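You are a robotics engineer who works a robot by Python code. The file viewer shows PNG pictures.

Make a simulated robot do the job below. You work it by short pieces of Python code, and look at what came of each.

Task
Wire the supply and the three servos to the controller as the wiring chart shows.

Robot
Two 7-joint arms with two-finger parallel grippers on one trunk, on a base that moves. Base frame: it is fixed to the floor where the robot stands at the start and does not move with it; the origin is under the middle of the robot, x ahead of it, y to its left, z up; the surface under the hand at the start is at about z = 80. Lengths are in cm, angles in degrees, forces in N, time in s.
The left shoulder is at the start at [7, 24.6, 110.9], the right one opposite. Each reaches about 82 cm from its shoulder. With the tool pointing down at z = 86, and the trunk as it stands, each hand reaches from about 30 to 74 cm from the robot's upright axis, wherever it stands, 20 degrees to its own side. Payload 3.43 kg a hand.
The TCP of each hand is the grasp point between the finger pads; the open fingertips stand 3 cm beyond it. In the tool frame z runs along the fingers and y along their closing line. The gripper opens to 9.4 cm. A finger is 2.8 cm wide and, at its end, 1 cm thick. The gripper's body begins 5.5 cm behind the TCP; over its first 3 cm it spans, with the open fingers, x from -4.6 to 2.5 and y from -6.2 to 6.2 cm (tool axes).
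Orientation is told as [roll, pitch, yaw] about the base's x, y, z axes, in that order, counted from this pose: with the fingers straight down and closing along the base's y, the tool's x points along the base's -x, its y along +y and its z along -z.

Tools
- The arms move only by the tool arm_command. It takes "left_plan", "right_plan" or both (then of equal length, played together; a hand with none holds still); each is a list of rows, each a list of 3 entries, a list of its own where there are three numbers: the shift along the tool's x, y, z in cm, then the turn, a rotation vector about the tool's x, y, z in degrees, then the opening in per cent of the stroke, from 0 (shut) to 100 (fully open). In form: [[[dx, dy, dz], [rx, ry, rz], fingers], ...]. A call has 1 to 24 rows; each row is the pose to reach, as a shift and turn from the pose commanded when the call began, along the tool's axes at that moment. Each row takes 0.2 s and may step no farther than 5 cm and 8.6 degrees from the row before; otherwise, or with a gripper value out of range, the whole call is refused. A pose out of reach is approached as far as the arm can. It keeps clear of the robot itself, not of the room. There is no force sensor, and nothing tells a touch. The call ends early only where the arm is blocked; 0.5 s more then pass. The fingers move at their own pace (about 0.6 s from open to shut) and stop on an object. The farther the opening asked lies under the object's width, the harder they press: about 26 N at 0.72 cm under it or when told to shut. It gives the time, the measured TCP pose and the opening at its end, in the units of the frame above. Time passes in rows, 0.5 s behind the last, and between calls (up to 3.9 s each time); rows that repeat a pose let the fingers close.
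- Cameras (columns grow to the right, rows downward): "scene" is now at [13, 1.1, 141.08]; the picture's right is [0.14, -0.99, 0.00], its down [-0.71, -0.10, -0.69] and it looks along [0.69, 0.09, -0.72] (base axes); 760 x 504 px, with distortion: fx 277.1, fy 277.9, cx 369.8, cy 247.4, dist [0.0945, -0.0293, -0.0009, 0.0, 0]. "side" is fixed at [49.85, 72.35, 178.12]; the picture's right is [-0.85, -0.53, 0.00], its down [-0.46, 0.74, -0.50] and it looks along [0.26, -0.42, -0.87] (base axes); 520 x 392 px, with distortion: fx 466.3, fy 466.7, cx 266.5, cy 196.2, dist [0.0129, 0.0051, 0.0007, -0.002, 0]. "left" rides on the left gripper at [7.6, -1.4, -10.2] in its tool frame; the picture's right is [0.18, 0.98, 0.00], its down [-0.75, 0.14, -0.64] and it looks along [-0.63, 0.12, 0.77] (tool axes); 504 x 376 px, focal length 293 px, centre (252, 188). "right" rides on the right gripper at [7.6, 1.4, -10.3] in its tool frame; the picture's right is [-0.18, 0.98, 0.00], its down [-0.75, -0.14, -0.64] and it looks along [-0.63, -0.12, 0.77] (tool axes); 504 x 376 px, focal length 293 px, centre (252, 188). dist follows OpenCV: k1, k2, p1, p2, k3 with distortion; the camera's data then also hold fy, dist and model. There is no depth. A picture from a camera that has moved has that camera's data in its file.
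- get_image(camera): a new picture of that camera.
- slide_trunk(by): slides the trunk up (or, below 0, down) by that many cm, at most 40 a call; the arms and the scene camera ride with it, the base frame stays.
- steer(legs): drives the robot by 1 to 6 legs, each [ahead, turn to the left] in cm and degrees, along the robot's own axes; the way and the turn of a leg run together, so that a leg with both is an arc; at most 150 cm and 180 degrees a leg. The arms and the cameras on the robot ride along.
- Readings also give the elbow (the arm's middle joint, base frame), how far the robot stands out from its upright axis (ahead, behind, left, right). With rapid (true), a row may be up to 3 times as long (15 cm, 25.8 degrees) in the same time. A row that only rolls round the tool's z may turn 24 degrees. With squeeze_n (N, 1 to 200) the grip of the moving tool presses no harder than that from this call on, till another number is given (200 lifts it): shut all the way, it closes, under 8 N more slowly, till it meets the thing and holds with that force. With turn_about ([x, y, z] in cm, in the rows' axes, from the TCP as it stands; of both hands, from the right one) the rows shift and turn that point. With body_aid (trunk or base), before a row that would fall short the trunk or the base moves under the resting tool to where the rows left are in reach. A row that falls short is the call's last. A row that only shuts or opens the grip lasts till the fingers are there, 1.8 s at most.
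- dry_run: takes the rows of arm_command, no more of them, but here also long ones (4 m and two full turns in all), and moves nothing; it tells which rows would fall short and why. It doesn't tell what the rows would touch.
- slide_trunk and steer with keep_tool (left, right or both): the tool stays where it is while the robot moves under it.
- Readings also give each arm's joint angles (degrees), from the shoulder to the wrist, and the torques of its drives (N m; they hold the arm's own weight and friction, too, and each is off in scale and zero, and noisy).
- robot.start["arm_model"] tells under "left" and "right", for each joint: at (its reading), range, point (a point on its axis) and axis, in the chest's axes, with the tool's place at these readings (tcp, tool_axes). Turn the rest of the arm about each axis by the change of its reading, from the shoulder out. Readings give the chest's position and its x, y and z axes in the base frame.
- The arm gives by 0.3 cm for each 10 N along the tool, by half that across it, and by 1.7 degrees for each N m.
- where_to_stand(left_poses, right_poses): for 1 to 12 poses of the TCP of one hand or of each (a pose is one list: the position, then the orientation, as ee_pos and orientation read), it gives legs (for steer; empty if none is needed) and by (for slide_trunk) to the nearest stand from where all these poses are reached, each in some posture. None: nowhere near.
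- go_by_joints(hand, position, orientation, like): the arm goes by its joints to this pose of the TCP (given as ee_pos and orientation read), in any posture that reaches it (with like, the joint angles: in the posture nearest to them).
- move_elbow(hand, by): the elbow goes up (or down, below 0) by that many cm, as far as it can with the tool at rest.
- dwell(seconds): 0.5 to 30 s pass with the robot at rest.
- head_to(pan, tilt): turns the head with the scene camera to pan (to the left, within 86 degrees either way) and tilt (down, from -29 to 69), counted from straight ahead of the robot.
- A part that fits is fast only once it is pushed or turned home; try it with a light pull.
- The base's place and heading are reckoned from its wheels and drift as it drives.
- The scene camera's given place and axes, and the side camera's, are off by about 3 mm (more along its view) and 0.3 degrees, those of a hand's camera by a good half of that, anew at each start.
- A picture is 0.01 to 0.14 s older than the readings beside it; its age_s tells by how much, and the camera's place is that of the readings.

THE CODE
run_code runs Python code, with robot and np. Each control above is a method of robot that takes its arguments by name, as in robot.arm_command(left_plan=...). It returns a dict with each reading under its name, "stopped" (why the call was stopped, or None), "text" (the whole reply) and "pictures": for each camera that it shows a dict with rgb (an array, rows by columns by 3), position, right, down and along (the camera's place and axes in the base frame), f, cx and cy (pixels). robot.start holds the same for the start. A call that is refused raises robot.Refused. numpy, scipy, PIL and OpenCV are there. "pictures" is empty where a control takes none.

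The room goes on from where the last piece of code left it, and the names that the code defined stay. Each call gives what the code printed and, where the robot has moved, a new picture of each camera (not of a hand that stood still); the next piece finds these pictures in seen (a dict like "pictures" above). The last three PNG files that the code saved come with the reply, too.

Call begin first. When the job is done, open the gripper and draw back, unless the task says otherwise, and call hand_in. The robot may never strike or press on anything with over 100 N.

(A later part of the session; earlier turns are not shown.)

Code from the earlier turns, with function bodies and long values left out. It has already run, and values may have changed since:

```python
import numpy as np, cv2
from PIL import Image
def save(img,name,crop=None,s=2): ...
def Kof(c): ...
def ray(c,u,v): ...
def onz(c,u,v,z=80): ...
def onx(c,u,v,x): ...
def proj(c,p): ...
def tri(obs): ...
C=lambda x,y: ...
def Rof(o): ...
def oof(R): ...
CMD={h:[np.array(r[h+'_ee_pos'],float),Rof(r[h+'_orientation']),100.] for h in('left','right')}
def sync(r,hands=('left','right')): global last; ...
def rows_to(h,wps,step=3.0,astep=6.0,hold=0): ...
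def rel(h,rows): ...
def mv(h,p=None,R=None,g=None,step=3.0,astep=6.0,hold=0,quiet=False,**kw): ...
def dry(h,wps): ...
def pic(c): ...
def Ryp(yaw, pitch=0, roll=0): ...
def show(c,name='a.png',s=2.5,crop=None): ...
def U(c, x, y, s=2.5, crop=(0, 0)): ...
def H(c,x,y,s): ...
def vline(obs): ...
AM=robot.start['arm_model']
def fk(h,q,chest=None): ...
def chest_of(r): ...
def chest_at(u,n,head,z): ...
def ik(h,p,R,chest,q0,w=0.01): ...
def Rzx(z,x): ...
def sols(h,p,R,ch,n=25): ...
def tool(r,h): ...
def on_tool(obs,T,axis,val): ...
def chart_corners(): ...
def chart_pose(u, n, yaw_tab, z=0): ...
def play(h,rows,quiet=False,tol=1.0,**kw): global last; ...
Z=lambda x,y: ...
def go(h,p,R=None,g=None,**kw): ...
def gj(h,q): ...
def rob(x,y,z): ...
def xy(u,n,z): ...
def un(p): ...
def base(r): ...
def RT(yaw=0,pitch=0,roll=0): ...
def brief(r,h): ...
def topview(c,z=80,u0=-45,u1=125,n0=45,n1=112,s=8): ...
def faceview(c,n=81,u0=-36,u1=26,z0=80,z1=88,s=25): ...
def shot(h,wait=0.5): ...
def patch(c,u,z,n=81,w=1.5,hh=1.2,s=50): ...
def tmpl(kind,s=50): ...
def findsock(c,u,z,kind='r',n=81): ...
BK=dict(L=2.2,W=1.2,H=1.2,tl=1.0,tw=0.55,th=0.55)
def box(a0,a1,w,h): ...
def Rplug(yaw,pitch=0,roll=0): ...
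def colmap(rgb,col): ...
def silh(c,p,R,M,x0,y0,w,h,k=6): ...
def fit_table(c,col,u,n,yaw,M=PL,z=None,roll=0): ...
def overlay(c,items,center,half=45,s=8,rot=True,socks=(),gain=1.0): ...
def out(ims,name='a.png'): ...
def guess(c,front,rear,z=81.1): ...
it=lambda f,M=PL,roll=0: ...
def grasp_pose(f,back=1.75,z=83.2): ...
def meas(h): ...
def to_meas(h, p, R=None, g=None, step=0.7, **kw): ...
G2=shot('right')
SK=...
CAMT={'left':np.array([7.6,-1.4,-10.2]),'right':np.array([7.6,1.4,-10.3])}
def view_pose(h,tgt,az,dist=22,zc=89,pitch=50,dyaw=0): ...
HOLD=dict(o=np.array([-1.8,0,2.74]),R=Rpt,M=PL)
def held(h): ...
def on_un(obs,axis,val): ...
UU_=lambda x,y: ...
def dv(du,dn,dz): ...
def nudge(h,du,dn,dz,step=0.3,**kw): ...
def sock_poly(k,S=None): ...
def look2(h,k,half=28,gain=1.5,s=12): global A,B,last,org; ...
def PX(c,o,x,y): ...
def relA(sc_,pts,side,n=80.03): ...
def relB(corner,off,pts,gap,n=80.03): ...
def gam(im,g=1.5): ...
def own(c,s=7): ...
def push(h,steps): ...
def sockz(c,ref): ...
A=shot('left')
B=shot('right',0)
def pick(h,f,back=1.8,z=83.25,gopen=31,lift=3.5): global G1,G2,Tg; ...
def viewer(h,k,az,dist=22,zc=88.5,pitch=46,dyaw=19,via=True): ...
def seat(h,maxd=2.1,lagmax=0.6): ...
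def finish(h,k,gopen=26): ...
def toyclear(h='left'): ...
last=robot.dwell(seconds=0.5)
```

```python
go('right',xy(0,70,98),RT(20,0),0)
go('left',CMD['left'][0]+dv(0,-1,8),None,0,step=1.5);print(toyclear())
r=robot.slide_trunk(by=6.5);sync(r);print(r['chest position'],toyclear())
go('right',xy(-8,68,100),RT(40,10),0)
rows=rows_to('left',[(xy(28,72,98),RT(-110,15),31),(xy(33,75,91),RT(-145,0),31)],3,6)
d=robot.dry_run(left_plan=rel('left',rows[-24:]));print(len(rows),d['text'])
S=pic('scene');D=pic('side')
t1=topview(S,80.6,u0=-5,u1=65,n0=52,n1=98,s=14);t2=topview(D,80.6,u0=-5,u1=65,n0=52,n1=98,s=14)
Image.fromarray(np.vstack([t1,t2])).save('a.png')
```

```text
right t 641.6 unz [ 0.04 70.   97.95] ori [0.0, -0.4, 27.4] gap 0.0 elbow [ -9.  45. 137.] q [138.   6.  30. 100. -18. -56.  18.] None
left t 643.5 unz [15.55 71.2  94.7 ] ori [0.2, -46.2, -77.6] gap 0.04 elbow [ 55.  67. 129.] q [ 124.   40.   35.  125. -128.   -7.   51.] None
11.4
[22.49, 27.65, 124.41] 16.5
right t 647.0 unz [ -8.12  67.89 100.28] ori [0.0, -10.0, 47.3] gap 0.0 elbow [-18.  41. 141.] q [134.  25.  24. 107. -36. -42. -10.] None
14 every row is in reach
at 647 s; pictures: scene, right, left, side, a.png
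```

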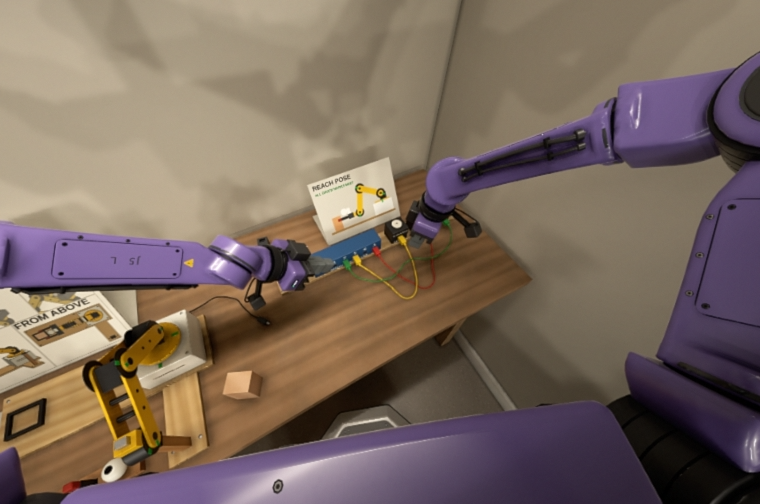

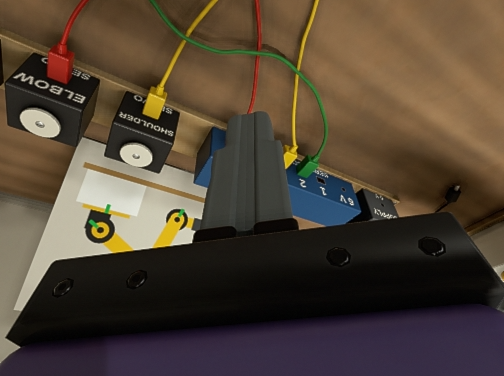

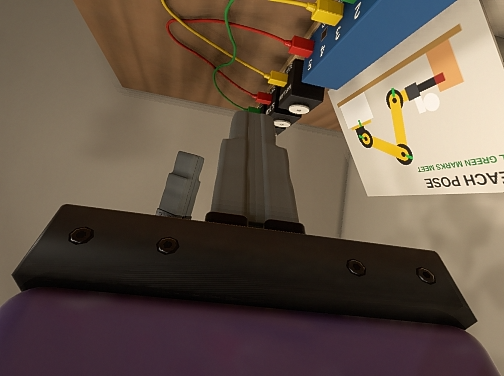

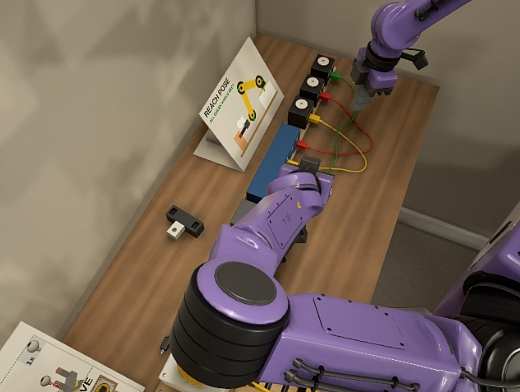

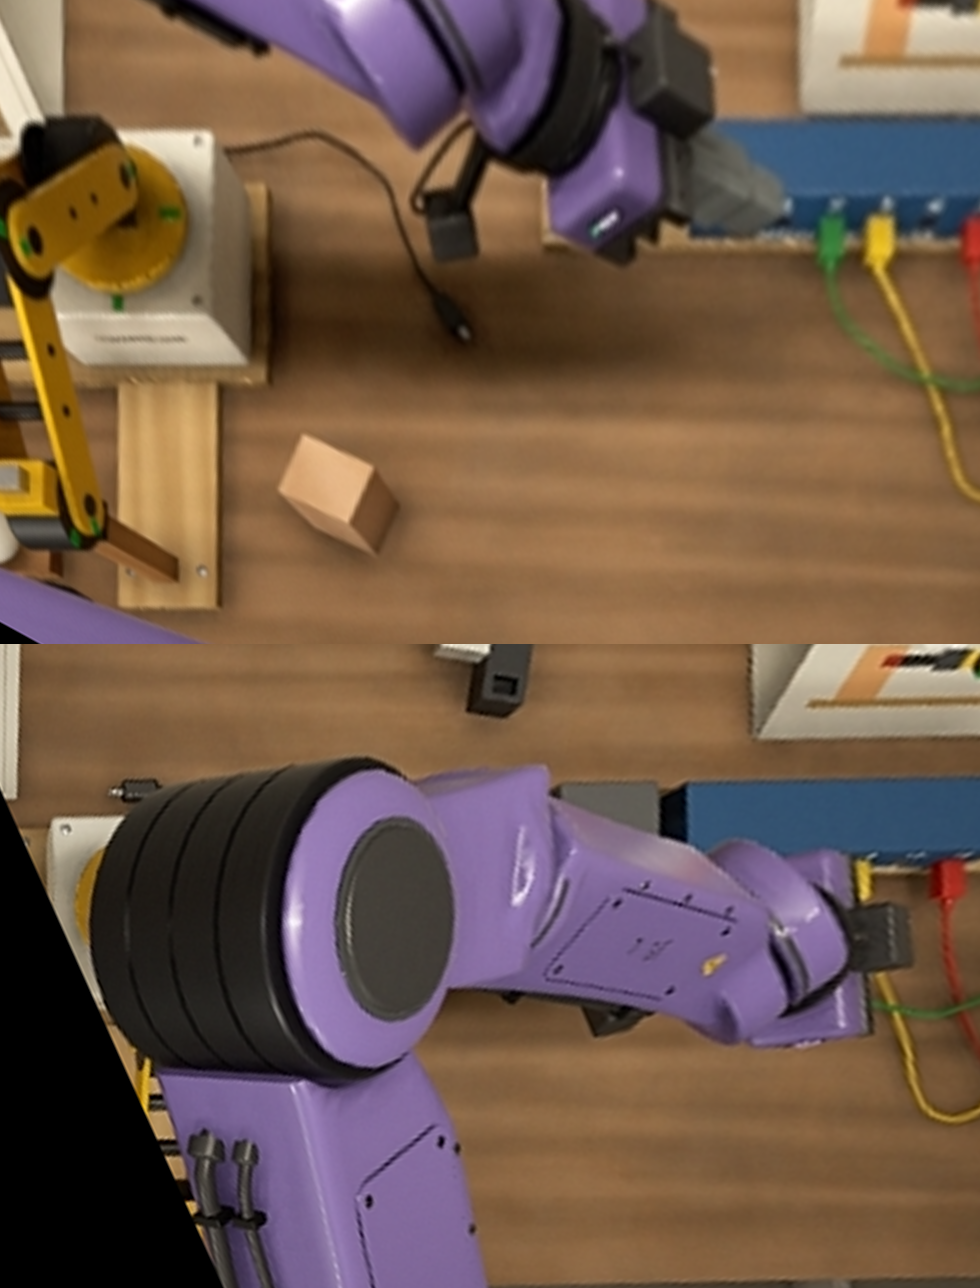

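```python
HOLD['M']=BK
go('left',xy(27,72,100),RT(-110,15),31);print(toyclear())
p,R=grasp_pose([32.0,74.6,80.65,-147],1.5,89.5)
go('left',p,R,31);print(toyclear())
P1=shot('left');cr=(205,200,305,330);show(P1,'a.png',7,cr)
```

```text
left t 649.0 unz [ 26.85  71.94 100.06] ori [0.2, -14.8, -102.4] gap 2.89 elbow [ 37.  57. 147.] q [ 148.   -8.    2.  123. -146.   35.   49.] None
18.3
left t 650.9 unz [32.7 75.8 89.4] ori [-0.5, 0.0, -139.5] gap 2.89 elbow [ 32.  63. 140.] q [ 128.  -12.   -5.  113. -149.   22.   20.] None
13.4
at 651 s; pictures: scene, left, side, a.png
```

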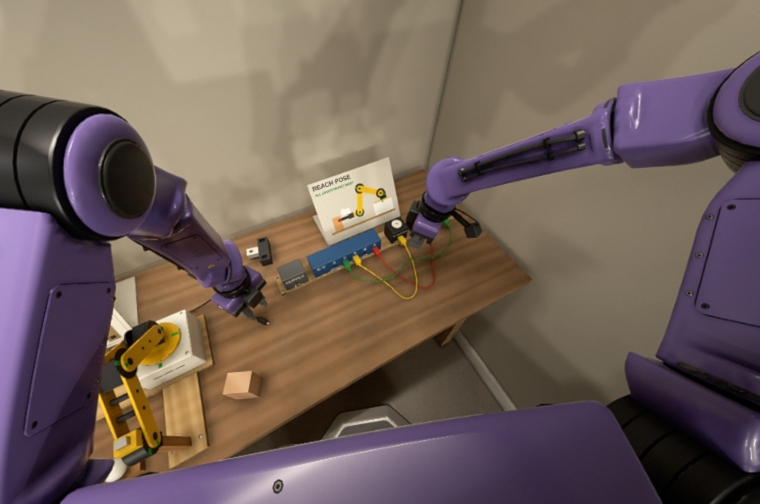

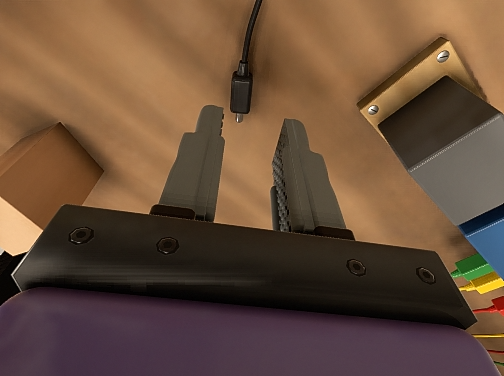

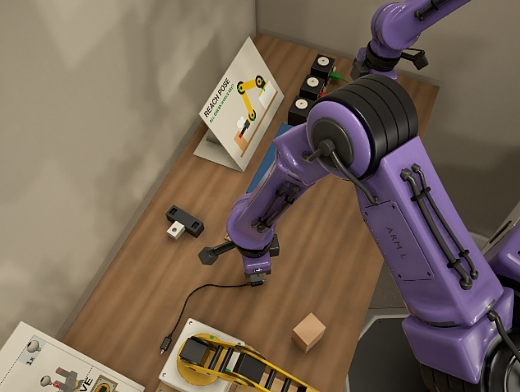

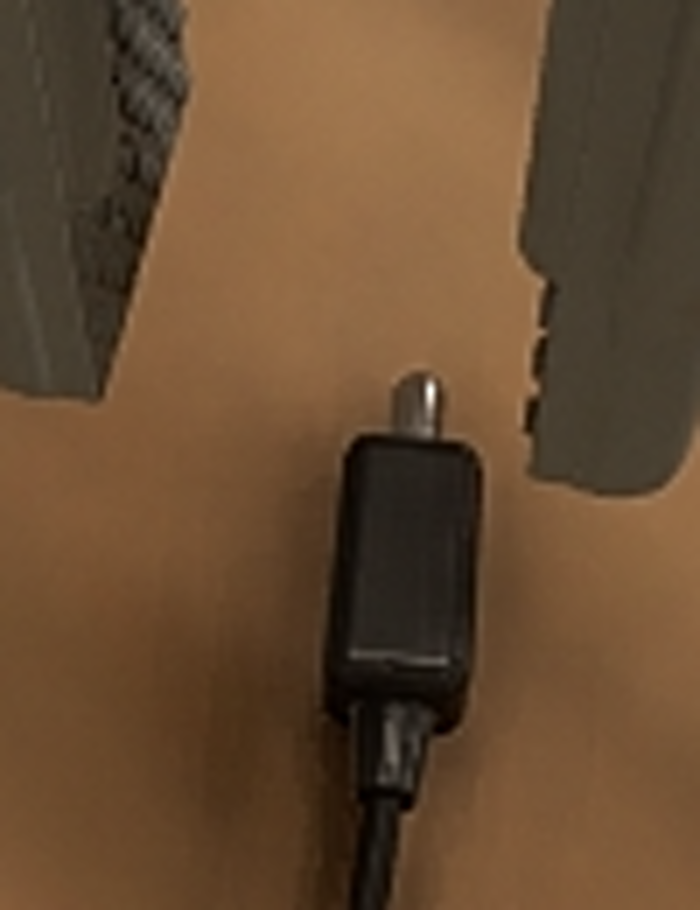

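```python
g=guess(P1,U(P1,414,440,7,cr),U(P1,399,672,7,cr),81.28);print(g)
print(un(onz(*U(P1,414,440,7,cr),81.28)),un(onz(*U(P1,399,672,7,cr),81.28)), 'pin tip',un(onz(*U(P1,419,375,7,cr),80.8)))
print(np.array(AM['left']['range']))
p,R=grasp_pose([g[0],g[1],80.65,g[2]],1.7,83.3)
wps=[(p,R,31),(p+[0,0,3],R,0),(xy(22,66,86.5),RT(-120,0),0),(xy(15,64,86.5),RT(-60,0),0),(xy(14,68,86.5),RT(0,0),0),(xy(14,78.5,86),RT(0,0),0)]
rows=rows_to('left',wps,5,12);print(len(rows))
print(robot.dry_run(left_plan=rel('left',rows))['text'])
```

```text
(np.float64(32.60255196240949), np.float64(74.28933087161222), np.float64(-141.393952844798))
[32.6  74.29 81.28] [34.   76.05 81.28] pin tip [32.03 73.54 80.8 ]
[[ -66.  170.]
 [ -23.  147.]
 [-147.  147.]
 [   2.  144.]
 [-164.  164.]
 [-164.  164.]
 [-172.  172.]]
21
left hand would fall short: row 6, 7, 8, 9, 10, 11, 12, 13, 14, 15, 16, 17, 18, 19, 20, 21 (row 6: the arm would meet the robot's body; short by 1.7 cm and 3.0 degrees; another posture of the arm reaches the last pose; with body_aid the robot looks for a place from which the rows are in reach)
at 651 s; pictures: scene, side
```

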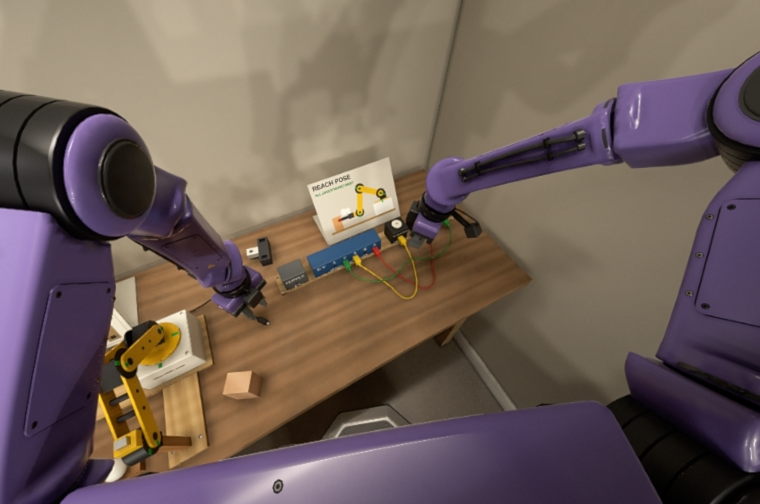

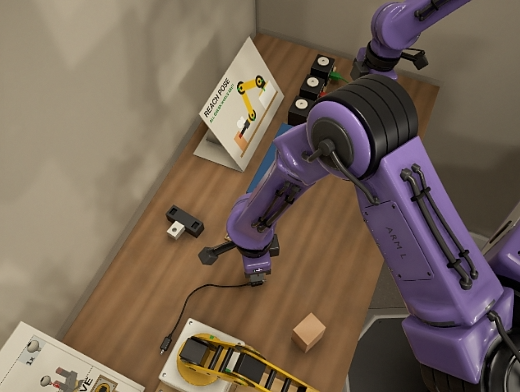

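```python
ch=chest_of(last)
for name,(pp,RR) in {'hover':(xy(30,73,98),RT(-141,0)),'pick':(p,R),'6V':(xy(14,78.5,86),RT(0,0)),'SUP':(xy(22,78.5,86),RT(0,0))}.items():
    print(name)
    for m,q,e in sols('left',pp,RR,ch,20)[:8]: print('  ',round(m),np.round(q),un(e).round(0))
```

```text
hover
   22 [141.  19.  17. 122. -41. -39. -63.] [ 48.  63. 144.]
   22 [132.  36.  29. 122. -58. -56. -46.] [ 55.  66. 139.]
   22 [139.  24.  20. 122. 111.  43. 100.] [ 49.  64. 143.]
   22 [137.  28.  23. 122. 104.  47. 103.] [ 51.  65. 142.]
   22 [ 78.  60.  90. 122.  48. 102.  90.] [ 63.  66. 121.]
   22 [ 84.  60.  83. 122.  51.  98.  92.] [ 62.  66. 122.]
   22 [ 93.  59.  74. 122.  56.  93.  95.] [ 62.  66. 124.]
   22 [ 93.  59.  74. 122.  56.  93.  95.] [ 62.  66. 124.]
pick
   37 [ 59.  58.  89. 107. -91. -82. -44.] [ 63.  64. 115.]
   37 [ 84.  54.  60. 107. -87. -68. -45.] [ 60.  67. 121.]
   37 [114.  22.  15. 107. 100.  27. 109.] [ 47.  70. 133.]
   37 [106.  39.  31. 107.  77.  46. 109.] [ 54.  70. 128.]
   37 [107.  36.  28. 107.  80.  43. 109.] [ 53.  70. 129.]
   37 [106.  38.  30. 107.  78.  45. 109.] [ 54.  70. 128.]
   37 [ 61.  58.  87. 107.  43.  81.  89.] [ 62.  64. 116.]
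   37 [ 61.  58.  87. 107.  43.  81.  89.] [ 62.  64. 116.]
6V
   42 [  57.   21.  105.   78.  -89. -102.  106.] [ 45.  67. 110.]
   41 [  65.   22.   93.   78.   40.   94. -131.] [ 45.  69. 113.]
   38 [  91.   15.   54.   78.   82.   66. -118.] [ 41.  71. 123.]
   34 [  96.   11.   48.   78.   91.   60. -118.] [ 40.  70. 125.]
   32 [ 98.   9.  44.  78. -53. -57.  92.] [ 39.  70. 126.]
   29 [100.   6.  39.  78. -48. -53.  89.] [ 37.  70. 127.]
   20 [106.  -3.  27.  78. -32. -45.  79.] [ 34.  68. 130.]
   16 [108.  -7.  22.  78. -21. -42.  72.] [ 32.  67. 131.]
SUP
   53 [  87.   33.   62.   91.   67.   71. -119.] [ 50.  71. 122.]
   49 [ 98.  26.  47.  91. -67. -59.  96.] [ 47.  71. 126.]
   48 [  77.   36.   76.   91.   55.   81. -124.] [ 52.  70. 118.]
   48 [  99.   25.   44.   91.   85.   57. -116.] [ 46.  71. 127.]
   37 [  58.   37.  100.   91.   34.   97. -135.] [ 53.  67. 111.]
   17 [116.  -6.  11.  91.  -9. -29.  53.] [ 33.  66. 134.]
   8 [117. -15.   4.  91.  15. -28.  35.] [ 30.  64. 134.]
   4 [117. -19.   0.  91.  26. -29.  27.] [ 29.  63. 134.]
at 651 s; pictures: none, as the robot has not moved
```

```python
go('left',xy(29,74,101),RT(-141,0),31)
ch=chest_of(last);q0=np.array(last['left_joint angles'])
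q1,e=ik('left',xy(29,74,101),RT(-141,0),ch,np.array([132,36,29,122,-58,-56,-46.]));print(np.round(q1),e)
for t in np.linspace(0,1,7):
    tt,RR,pts=fk('left',q0+(q1-q0)*t,ch);print(un(tt).round(0),un(tt+RR@CAMT['left']).round(0),un(pts[3]).round(0))
```

```text
left t 653.3 unz [ 28.92  74.03 101.01] ori [-0.2, 0.1, -133.5] gap 2.89 elbow [ 33.  55. 147.] q [ 150.  -16.    2.  120. -164.   37.   38.] None
[135.  37.  31. 120. -51. -61. -48.] 5.7280543827231464e-05
[ 29.  74. 101.] [ 35.  79. 111.] [ 33.  54. 147.]
[ 24.  76. 100.] [ 32.  80. 110.] [ 36.  57. 147.]
[ 21.  78. 101.] [ 30.  81. 110.] [ 40.  60. 147.]
[ 22.  80. 101.] [ 31.  81. 110.] [ 43.  62. 145.]
[ 24.  80. 101.] [ 32.  81. 111.] [ 47.  64. 144.]
[ 27.  78. 101.] [ 34.  80. 111.] [ 51.  65. 142.]
[ 29.  74. 101.] [ 35.  79. 111.] [ 55.  65. 140.]
at 653 s; pictures: scene, left, side
```

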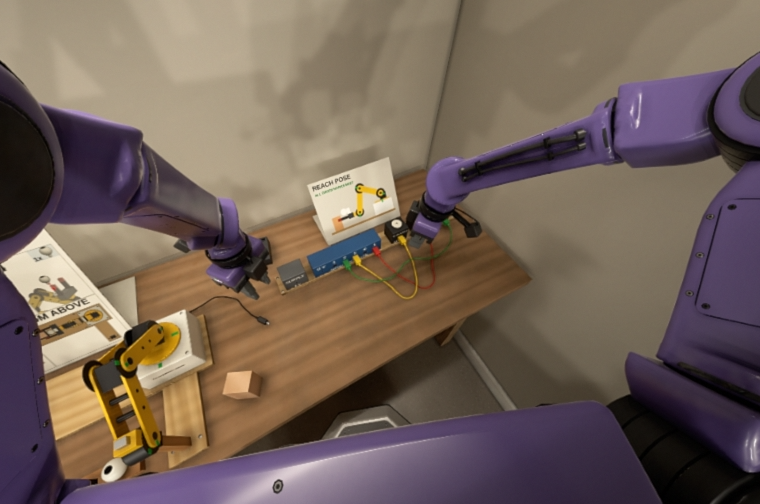

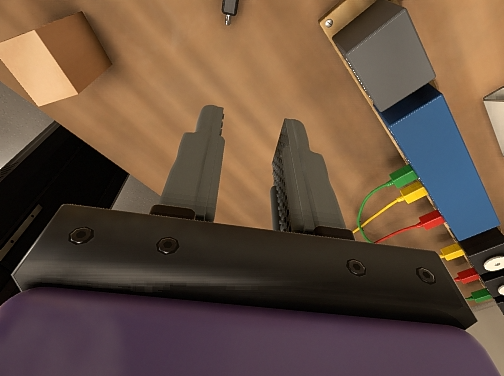

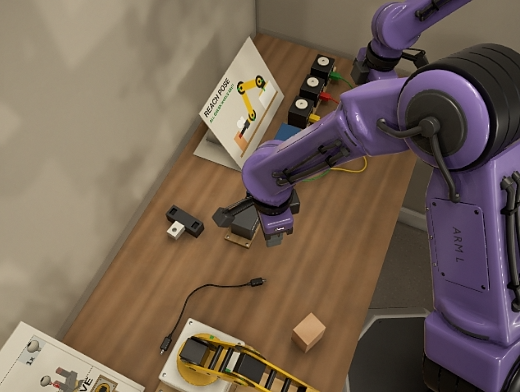

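```python
gj('left',q1);print(toyclear())
ph,Rh=grasp_pose([g[0],g[1],80.65,g[2]],1.7,87.5)
go('left',ph,Rh,31,step=2);print(toyclear())
wps=[(p,R,31),(p+[0,0,3],R,0),(xy(22,66,86.5),RT(-120,0),0),(xy(15,64,86.5),RT(-60,0),0),(xy(14,68,86.5),RT(0,0),0),(xy(14,78.5,86),RT(0,0),0)]
rows=rows_to('left',wps,5,12);print(len(rows))
print(robot.dry_run(left_plan=rel('left',rows))['text'])
P1=shot('left');cr=(205,190,305,320);show(P1,'a.png',7,cr)
```

```text
left t 656.1 unz [ 29.02  73.99 101.01] ori [0.1, -0.2, -133.6] gap 2.89 elbow [ 54.  65. 141.] q [137.  34.  29. 120. -50. -58. -50.] None
17.4
left t 658.3 unz [33.81 75.49 87.6 ] ori [-0.3, 0.3, -134.2] gap 2.89 elbow [ 53.  69. 134.] q [118.  34.  22. 112. -70. -42. -51.] None
10.8
20
every row is in reach
at 659 s; pictures: scene, left, side, a.png
```

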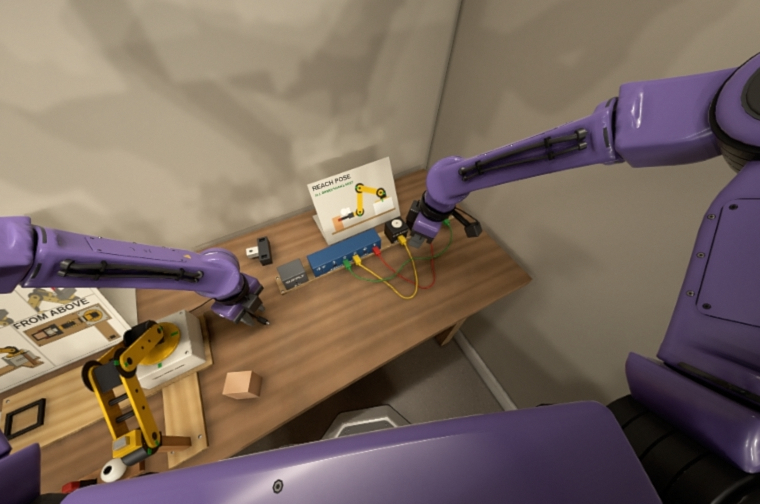

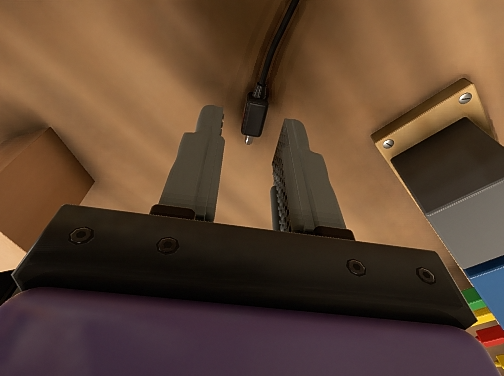

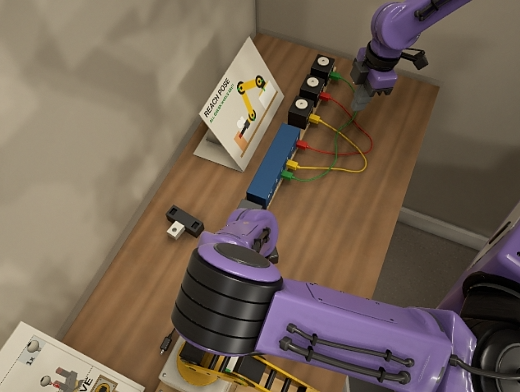

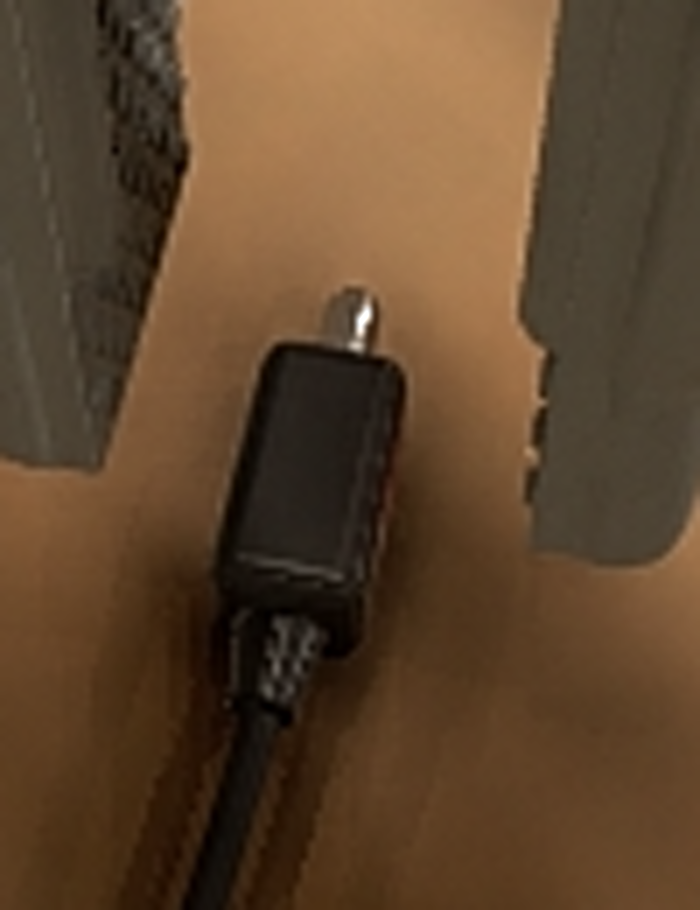

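```python
g=guess(P1,U(P1,337,352,7,cr),U(P1,290,580,7,cr),81.28);print(g)
pick('left',[g[0],g[1],80.65,g[2]],back=1.7,z=83.3,gopen=28,lift=3)
print(toyclear())
show(G2,'a.png',7,(205,150,305,280))
```

```text
(np.float64(32.598247231721245), np.float64(74.34443212383052), np.float64(-141.43048893614426))
left t 659.6 unz [33.59 75.66 85.9 ] ori [-0.3, 0.3, -134.2] gap 2.61 elbow [ 52.  69. 132.] q [115.  32.  22. 110. -72. -40. -51.] None
left t 660.6 unz [33.85 75.56 83.97] ori [0.2, 0.1, -134.0] gap 2.61 elbow [ 52.  70. 131.] q [111.  33.  23. 108. -76. -38. -50.] None
left t 661.5 unz [33.55 75.82 83.17] ori [0.5, -0.1, -134.1] gap 2.61 elbow [ 51.  70. 130.] q [110.  32.  23. 106. -76. -37. -50.] None
left t 662.6 unz [33.55 75.83 83.17] ori [0.5, -0.1, -133.6] gap 1.28 elbow [ 51.  70. 130.] q [110.  32.  23. 106. -76. -37. -50.] None
left t 663.7 unz [33.56 76.01 86.25] ori [0.5, 0.0, -133.6] gap 1.28 elbow [ 52.  69. 132.] q [115.  33.  23. 110. -72. -40. -51.] None
plug in tool [-1.75 -0.22  2.52]
10.2
at 664 s; pictures: scene, left, side, a.png
```

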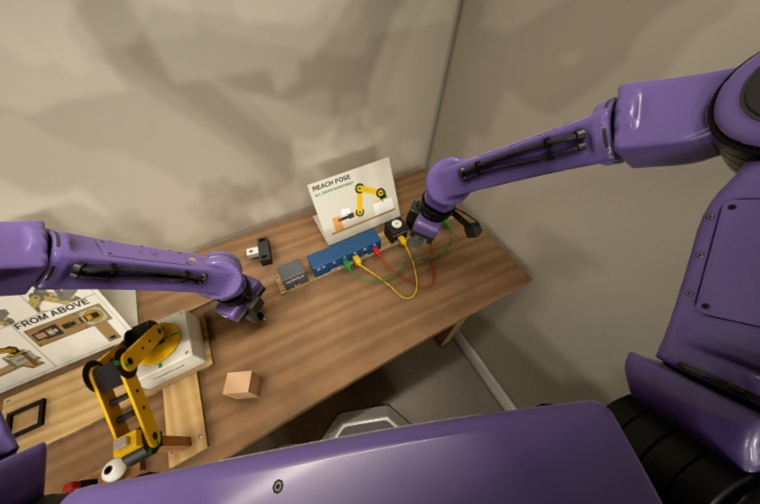

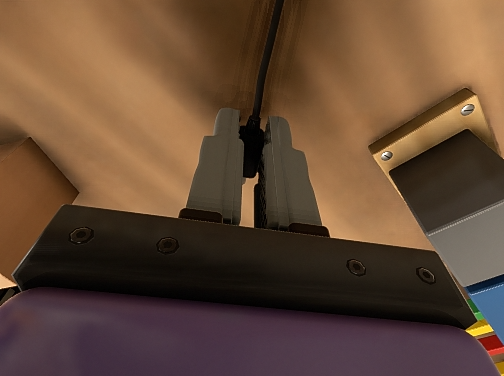

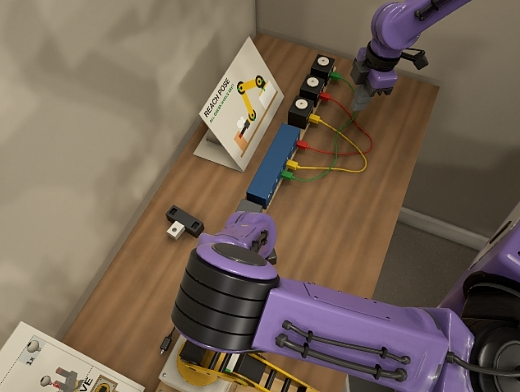

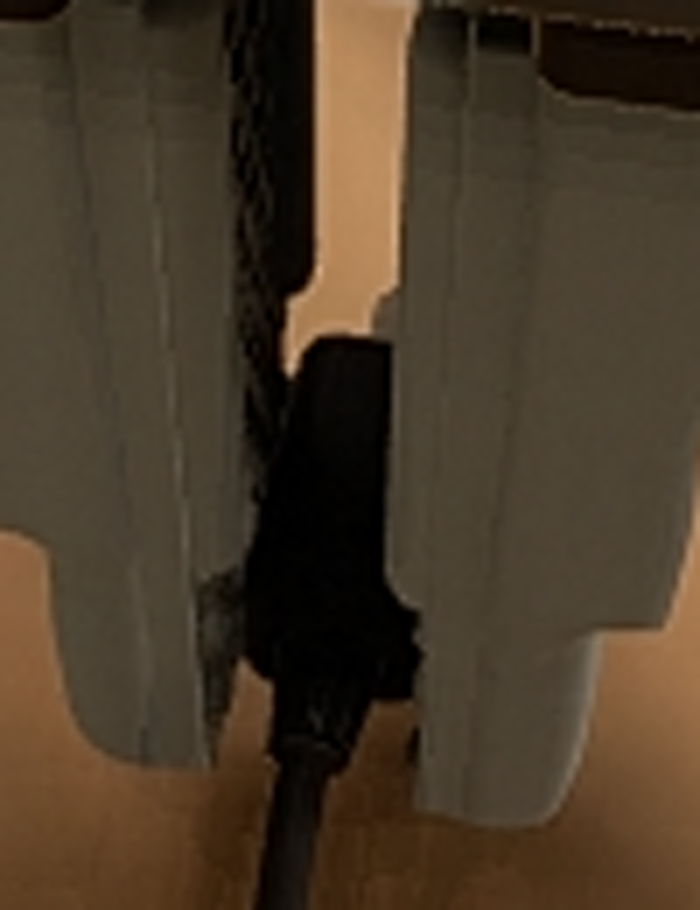

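```python
go('left',xy(27,71.5,86),RT(-125,0),step=1.2,astep=4)
go('left',xy(20,67.5,86),RT(-115,0),step=1.2,astep=4);print(toyclear())
S=pic('scene');D=pic('side')
t1=topview(S,80.6,u0=-5,u1=65,n0=52,n1=98,s=12);t2=topview(D,80.6,u0=-5,u1=65,n0=52,n1=98,s=12)
Image.fromarray(np.vstack([t1,t2])).save('a.png')
```

```text
left t 666.0 unz [26.95 71.5  85.94] ori [0.1, 0.1, -117.7] gap 1.28 elbow [ 45.  70. 134.] q [114.  19.  25. 112. -73. -36. -22.] None
left t 667.9 unz [20.03 67.52 85.84] ori [0.1, 0.0, -107.6] gap 1.28 elbow [ 38.  69. 133.] q [113.   6.  31. 108. -68. -36.  -3.] None
21.3
at 668 s; pictures: scene, left, side, a.png
```

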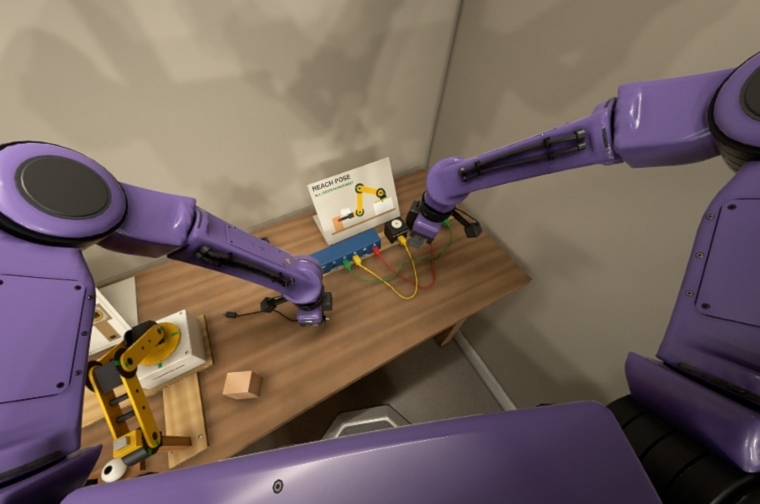

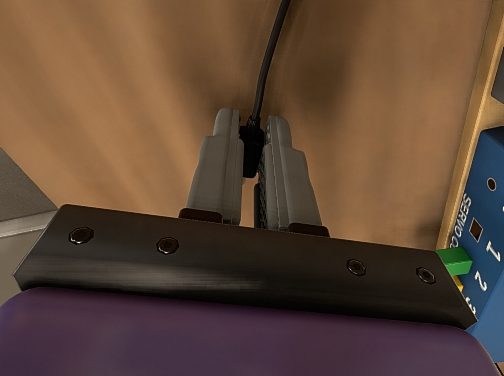

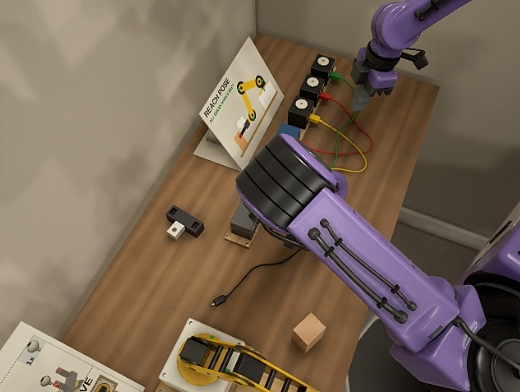

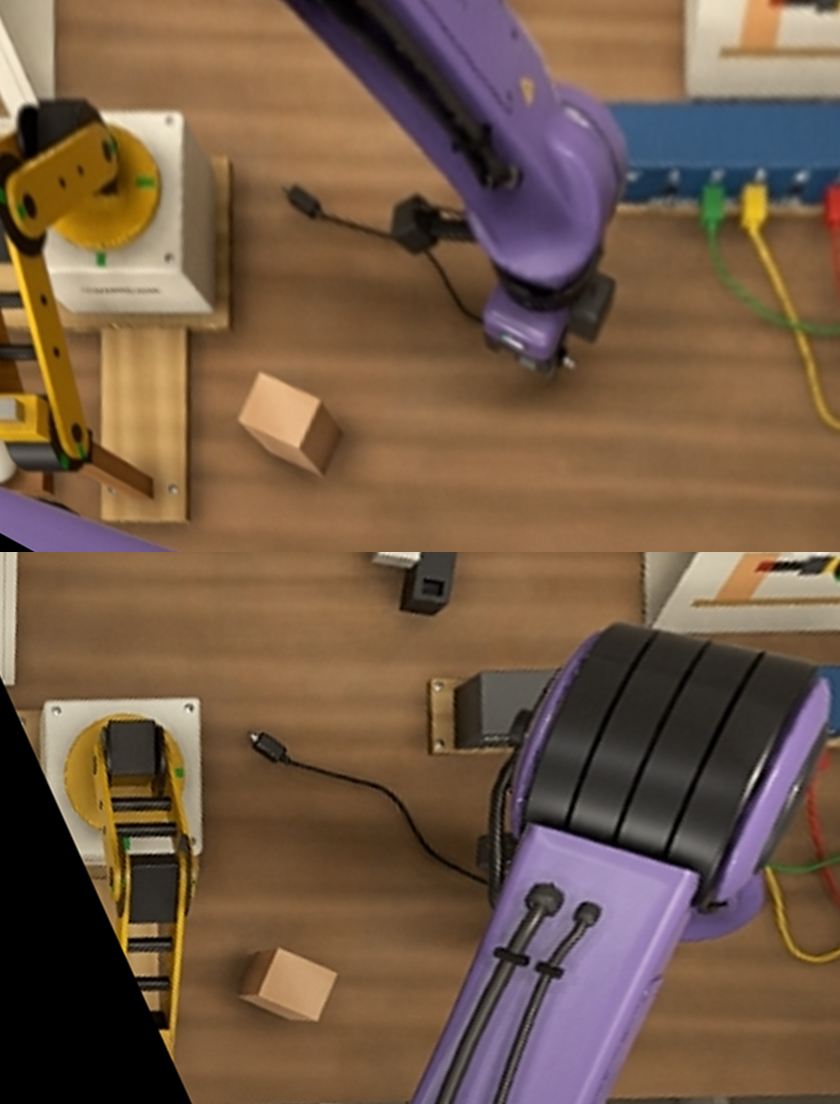

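```python
go('left',xy(13,62,86),RT(-110,0),step=1.2,astep=4)
go('left',xy(12.5,63.5,86.3),RT(-55,0),step=1.2,astep=5)
go('left',xy(14,69,86.3),RT(0,0),step=1.2,astep=5)
go('left',xy(14.0,74,86.2),RT(0,0),step=1.2,astep=5);print(toyclear())
S=pic('scene');D=pic('side')
t1=topview(S,80.6,u0=-5,u1=65,n0=52,n1=98,s=12);t2=topview(D,80.6,u0=-5,u1=65,n0=52,n1=98,s=12)
Image.fromarray(np.vstack([t1,t2])).save('a.png')
ch=chest_of(last)
for az in(66,60):
    p,R=view_pose('right',[SK['6V'][0],79],az,22,88.5,46,19)
    rows=rows_to('right',[(p+dv(-4,-2,7),R,0),(p,R,0)],3,6)[-24:]
    print(un(p),robot.dry_run(right_plan=rel('right',rows))['text'])
    q,e=ik('right',p,R,ch,np.array(last['right_joint angles']));print(np.round(q),e,un(fk('right',q,ch)[2][3]))
```

```text
left t 670.0 unz [13.08 62.05 85.79] ori [0.0, 0.3, -102.6] gap 1.28 elbow [ 32.  66. 132.] q [111.  -8.  36. 104. -62. -38.  10.] None
left t 672.7 unz [12.4  63.63 86.28] ori [0.2, -0.1, -47.4] gap 1.29 elbow [ 29.  64. 135.] q [117. -14.  31. 102. -47. -31.  52.] None
left t 675.6 unz [13.93 69.   86.3 ] ori [0.1, 0.1, 7.3] gap 1.29 elbow [ 29.  63. 135.] q [118. -16.  23.  96. -26. -28.  82.] None
left t 677.2 unz [14.19 73.97 86.06] ori [0.2, 0.1, 7.4] gap 1.29 elbow [ 31.  66. 132.] q [112. -10.  22.  87. -25. -35.  77.] None
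21.6
[ 6.5  72.55 86.81] every row is in reach
[ 80.  27.  63.  77. -20. -49. -81.] 0.0006095203044190238 [-19.36  46.06 118.36]
[ 7.22 71.8  86.81] every row is in reach
[ 80.  30.  62.  83. -26. -40. -76.] 0.0006108112291615677 [-20.42  45.09 118.56]
at 677 s; pictures: scene, left, side, a.png
```

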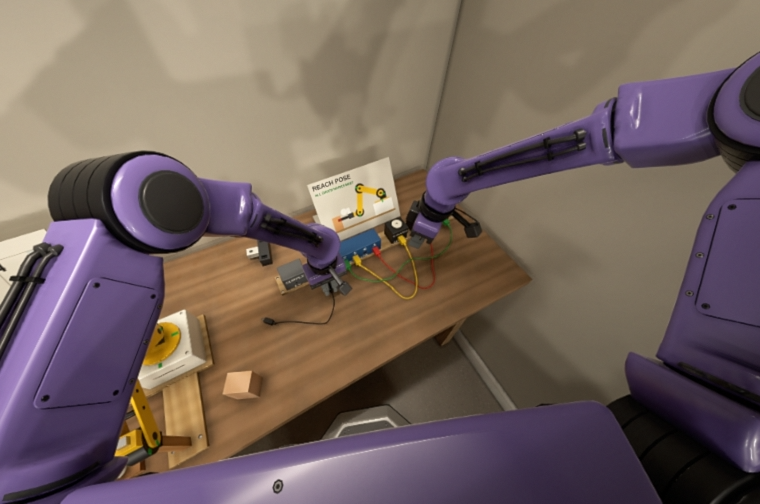

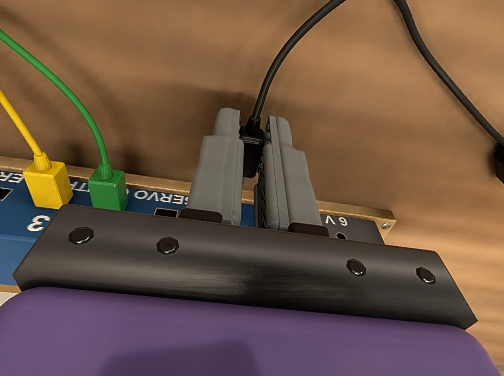

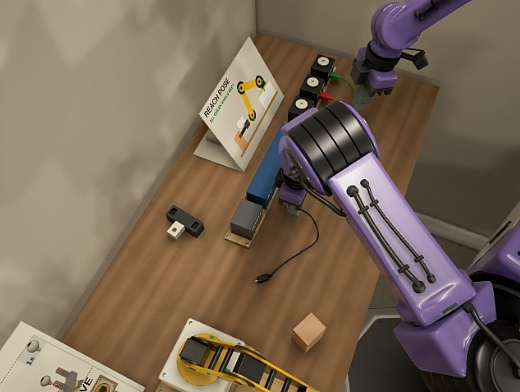

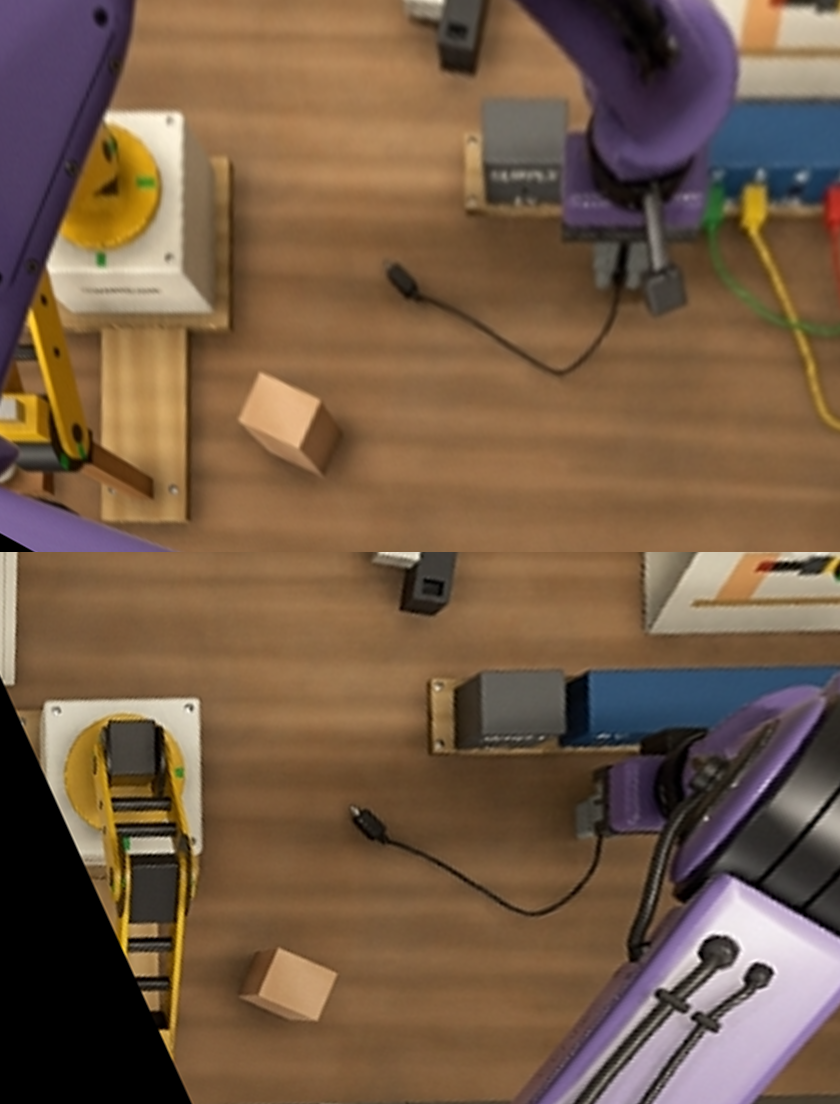

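```python
viewer('right','6V',66,dist=22)
to_meas('left',xy(14.0,75.5,85.95),RT(0,0),step=0.7)
to_meas('left',xy(14.0,76.2,85.95),RT(0,0),step=0.4)
look2('left','6V',half=28)
show(A,'b.png',2)
```

```text
right t 680.3 unz [ 2.43 70.69 93.93] ori [-0.1, -45.9, 92.3] gap 0.0 elbow [-23.  43. 123.] q [ 90.  39.  61.  89. -20. -53. -75.] None
right t 681.9 unz [ 6.42 72.69 86.86] ori [0.0, -46.1, 92.2] gap 0.0 elbow [-20.  46. 118.] q [ 80.  28.  62.  77. -20. -49. -81.] None
left t 683.0 unz [13.76 75.58 85.96] ori [0.0, -0.3, 7.3] gap 1.28 elbow [ 32.  66. 132.] q [111.  -9.  22.  84. -25. -37.  76.] None
left t 683.9 unz [14.19 76.24 86.1 ] ori [0.3, 0.2, 7.7] gap 1.28 elbow [ 32.  66. 132.] q [110.  -8.  22.  83. -24. -39.  75.] None
TCP [14.19 76.23 86.1 ] [0.3, 0.2, 7.8] tip (model) [14.22 78.97 83.57] gap 1.28 tq [13.76, 1.87, 2.16, -3.82, 0.03, 0.06, -0.02]
at 684 s; pictures: scene, right, left, side, a.png, b.png
```

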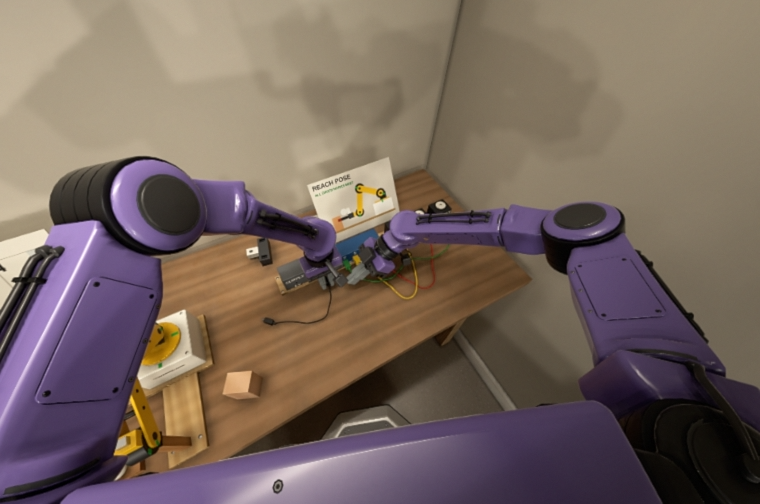

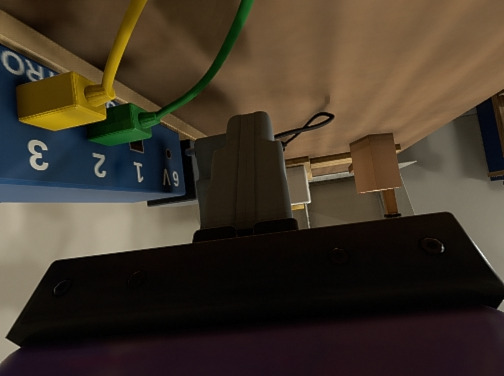

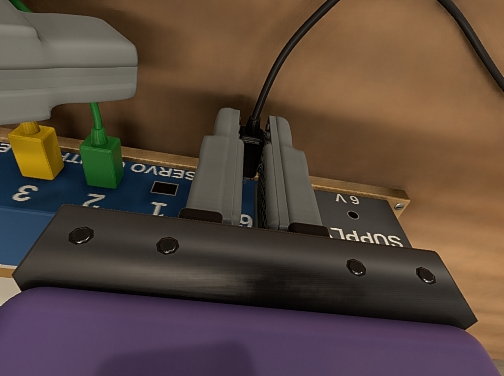

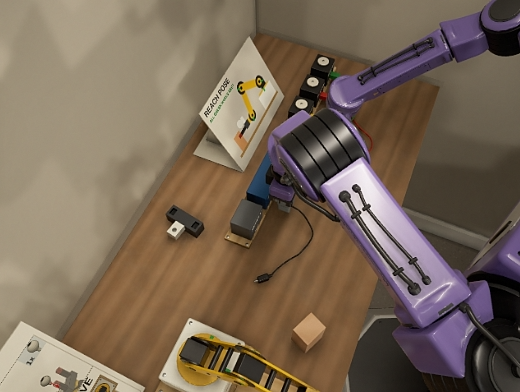

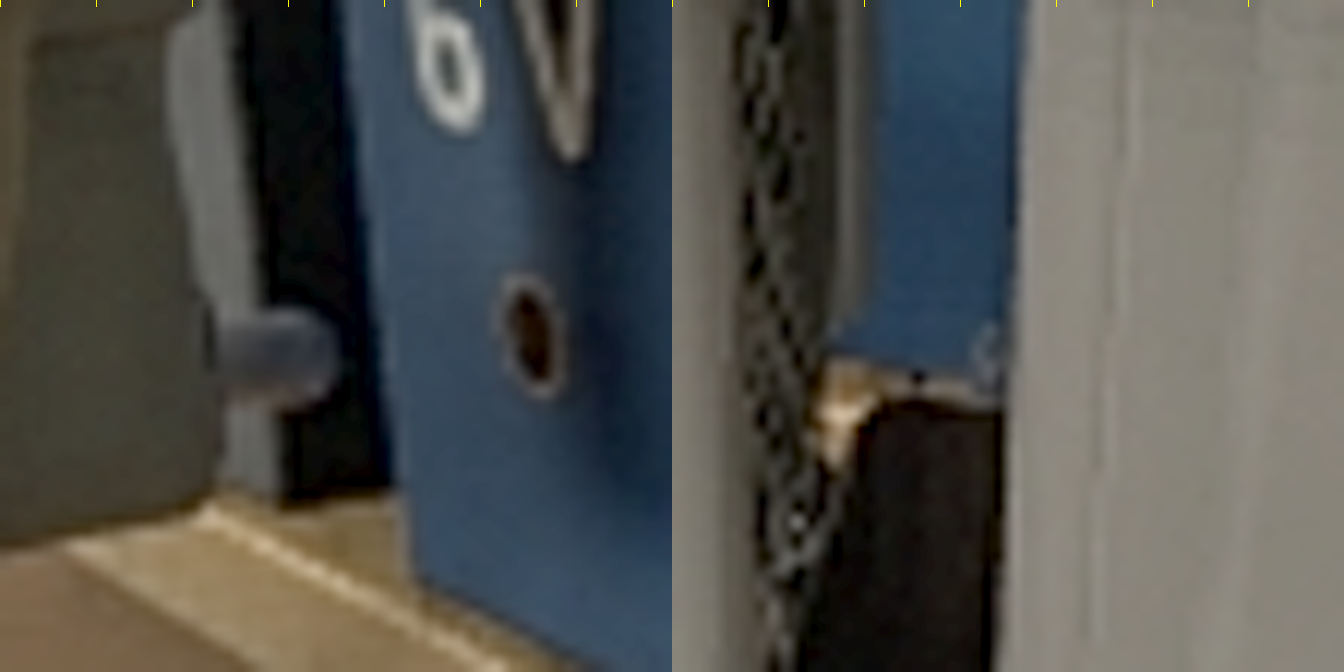

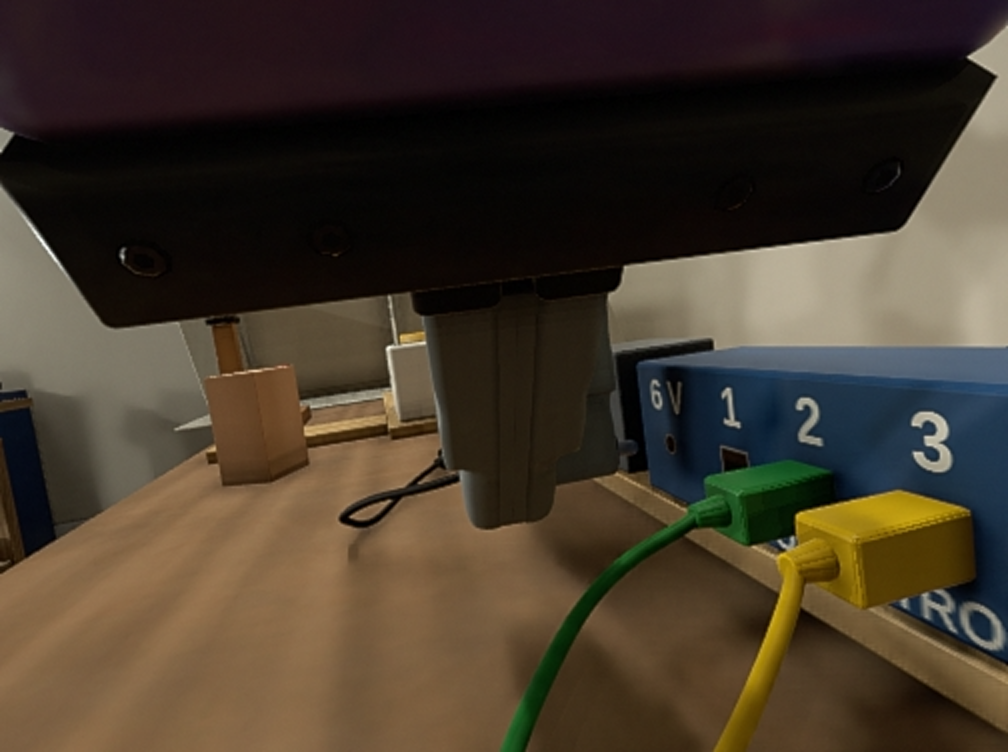

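```python
relA((533,337),[(338,358),(215,358)],0.0)
B0=B;T0=meas('left')
nudge('left',-0.65,0.4,0,step=0.3)
look2('left','6V',half=28)
B1=B;T1=meas('left')
show(B1,'b.png',4,(120,120,380,250))
```

```text
A (338, 358) [ 0.   -1.27  0.09]
A (215, 358) [ 0.   -2.05  0.23]
left t 685.3 unz [13.47 76.57 85.88] ori [0.3, 0.2, 7.7] gap 1.28 elbow [ 32.  67. 131.] q [109.  -8.  24.  81. -26. -41.  77.] None
TCP [13.48 76.58 85.88] [0.3, 0.2, 7.7] tip (model) [13.5  79.33 83.35] gap 1.28 tq [13.6, 2.17, 2.56, -3.82, 0.12, 0.07, 0.02]
at 686 s; pictures: scene, left, side, a.png, b.png
```

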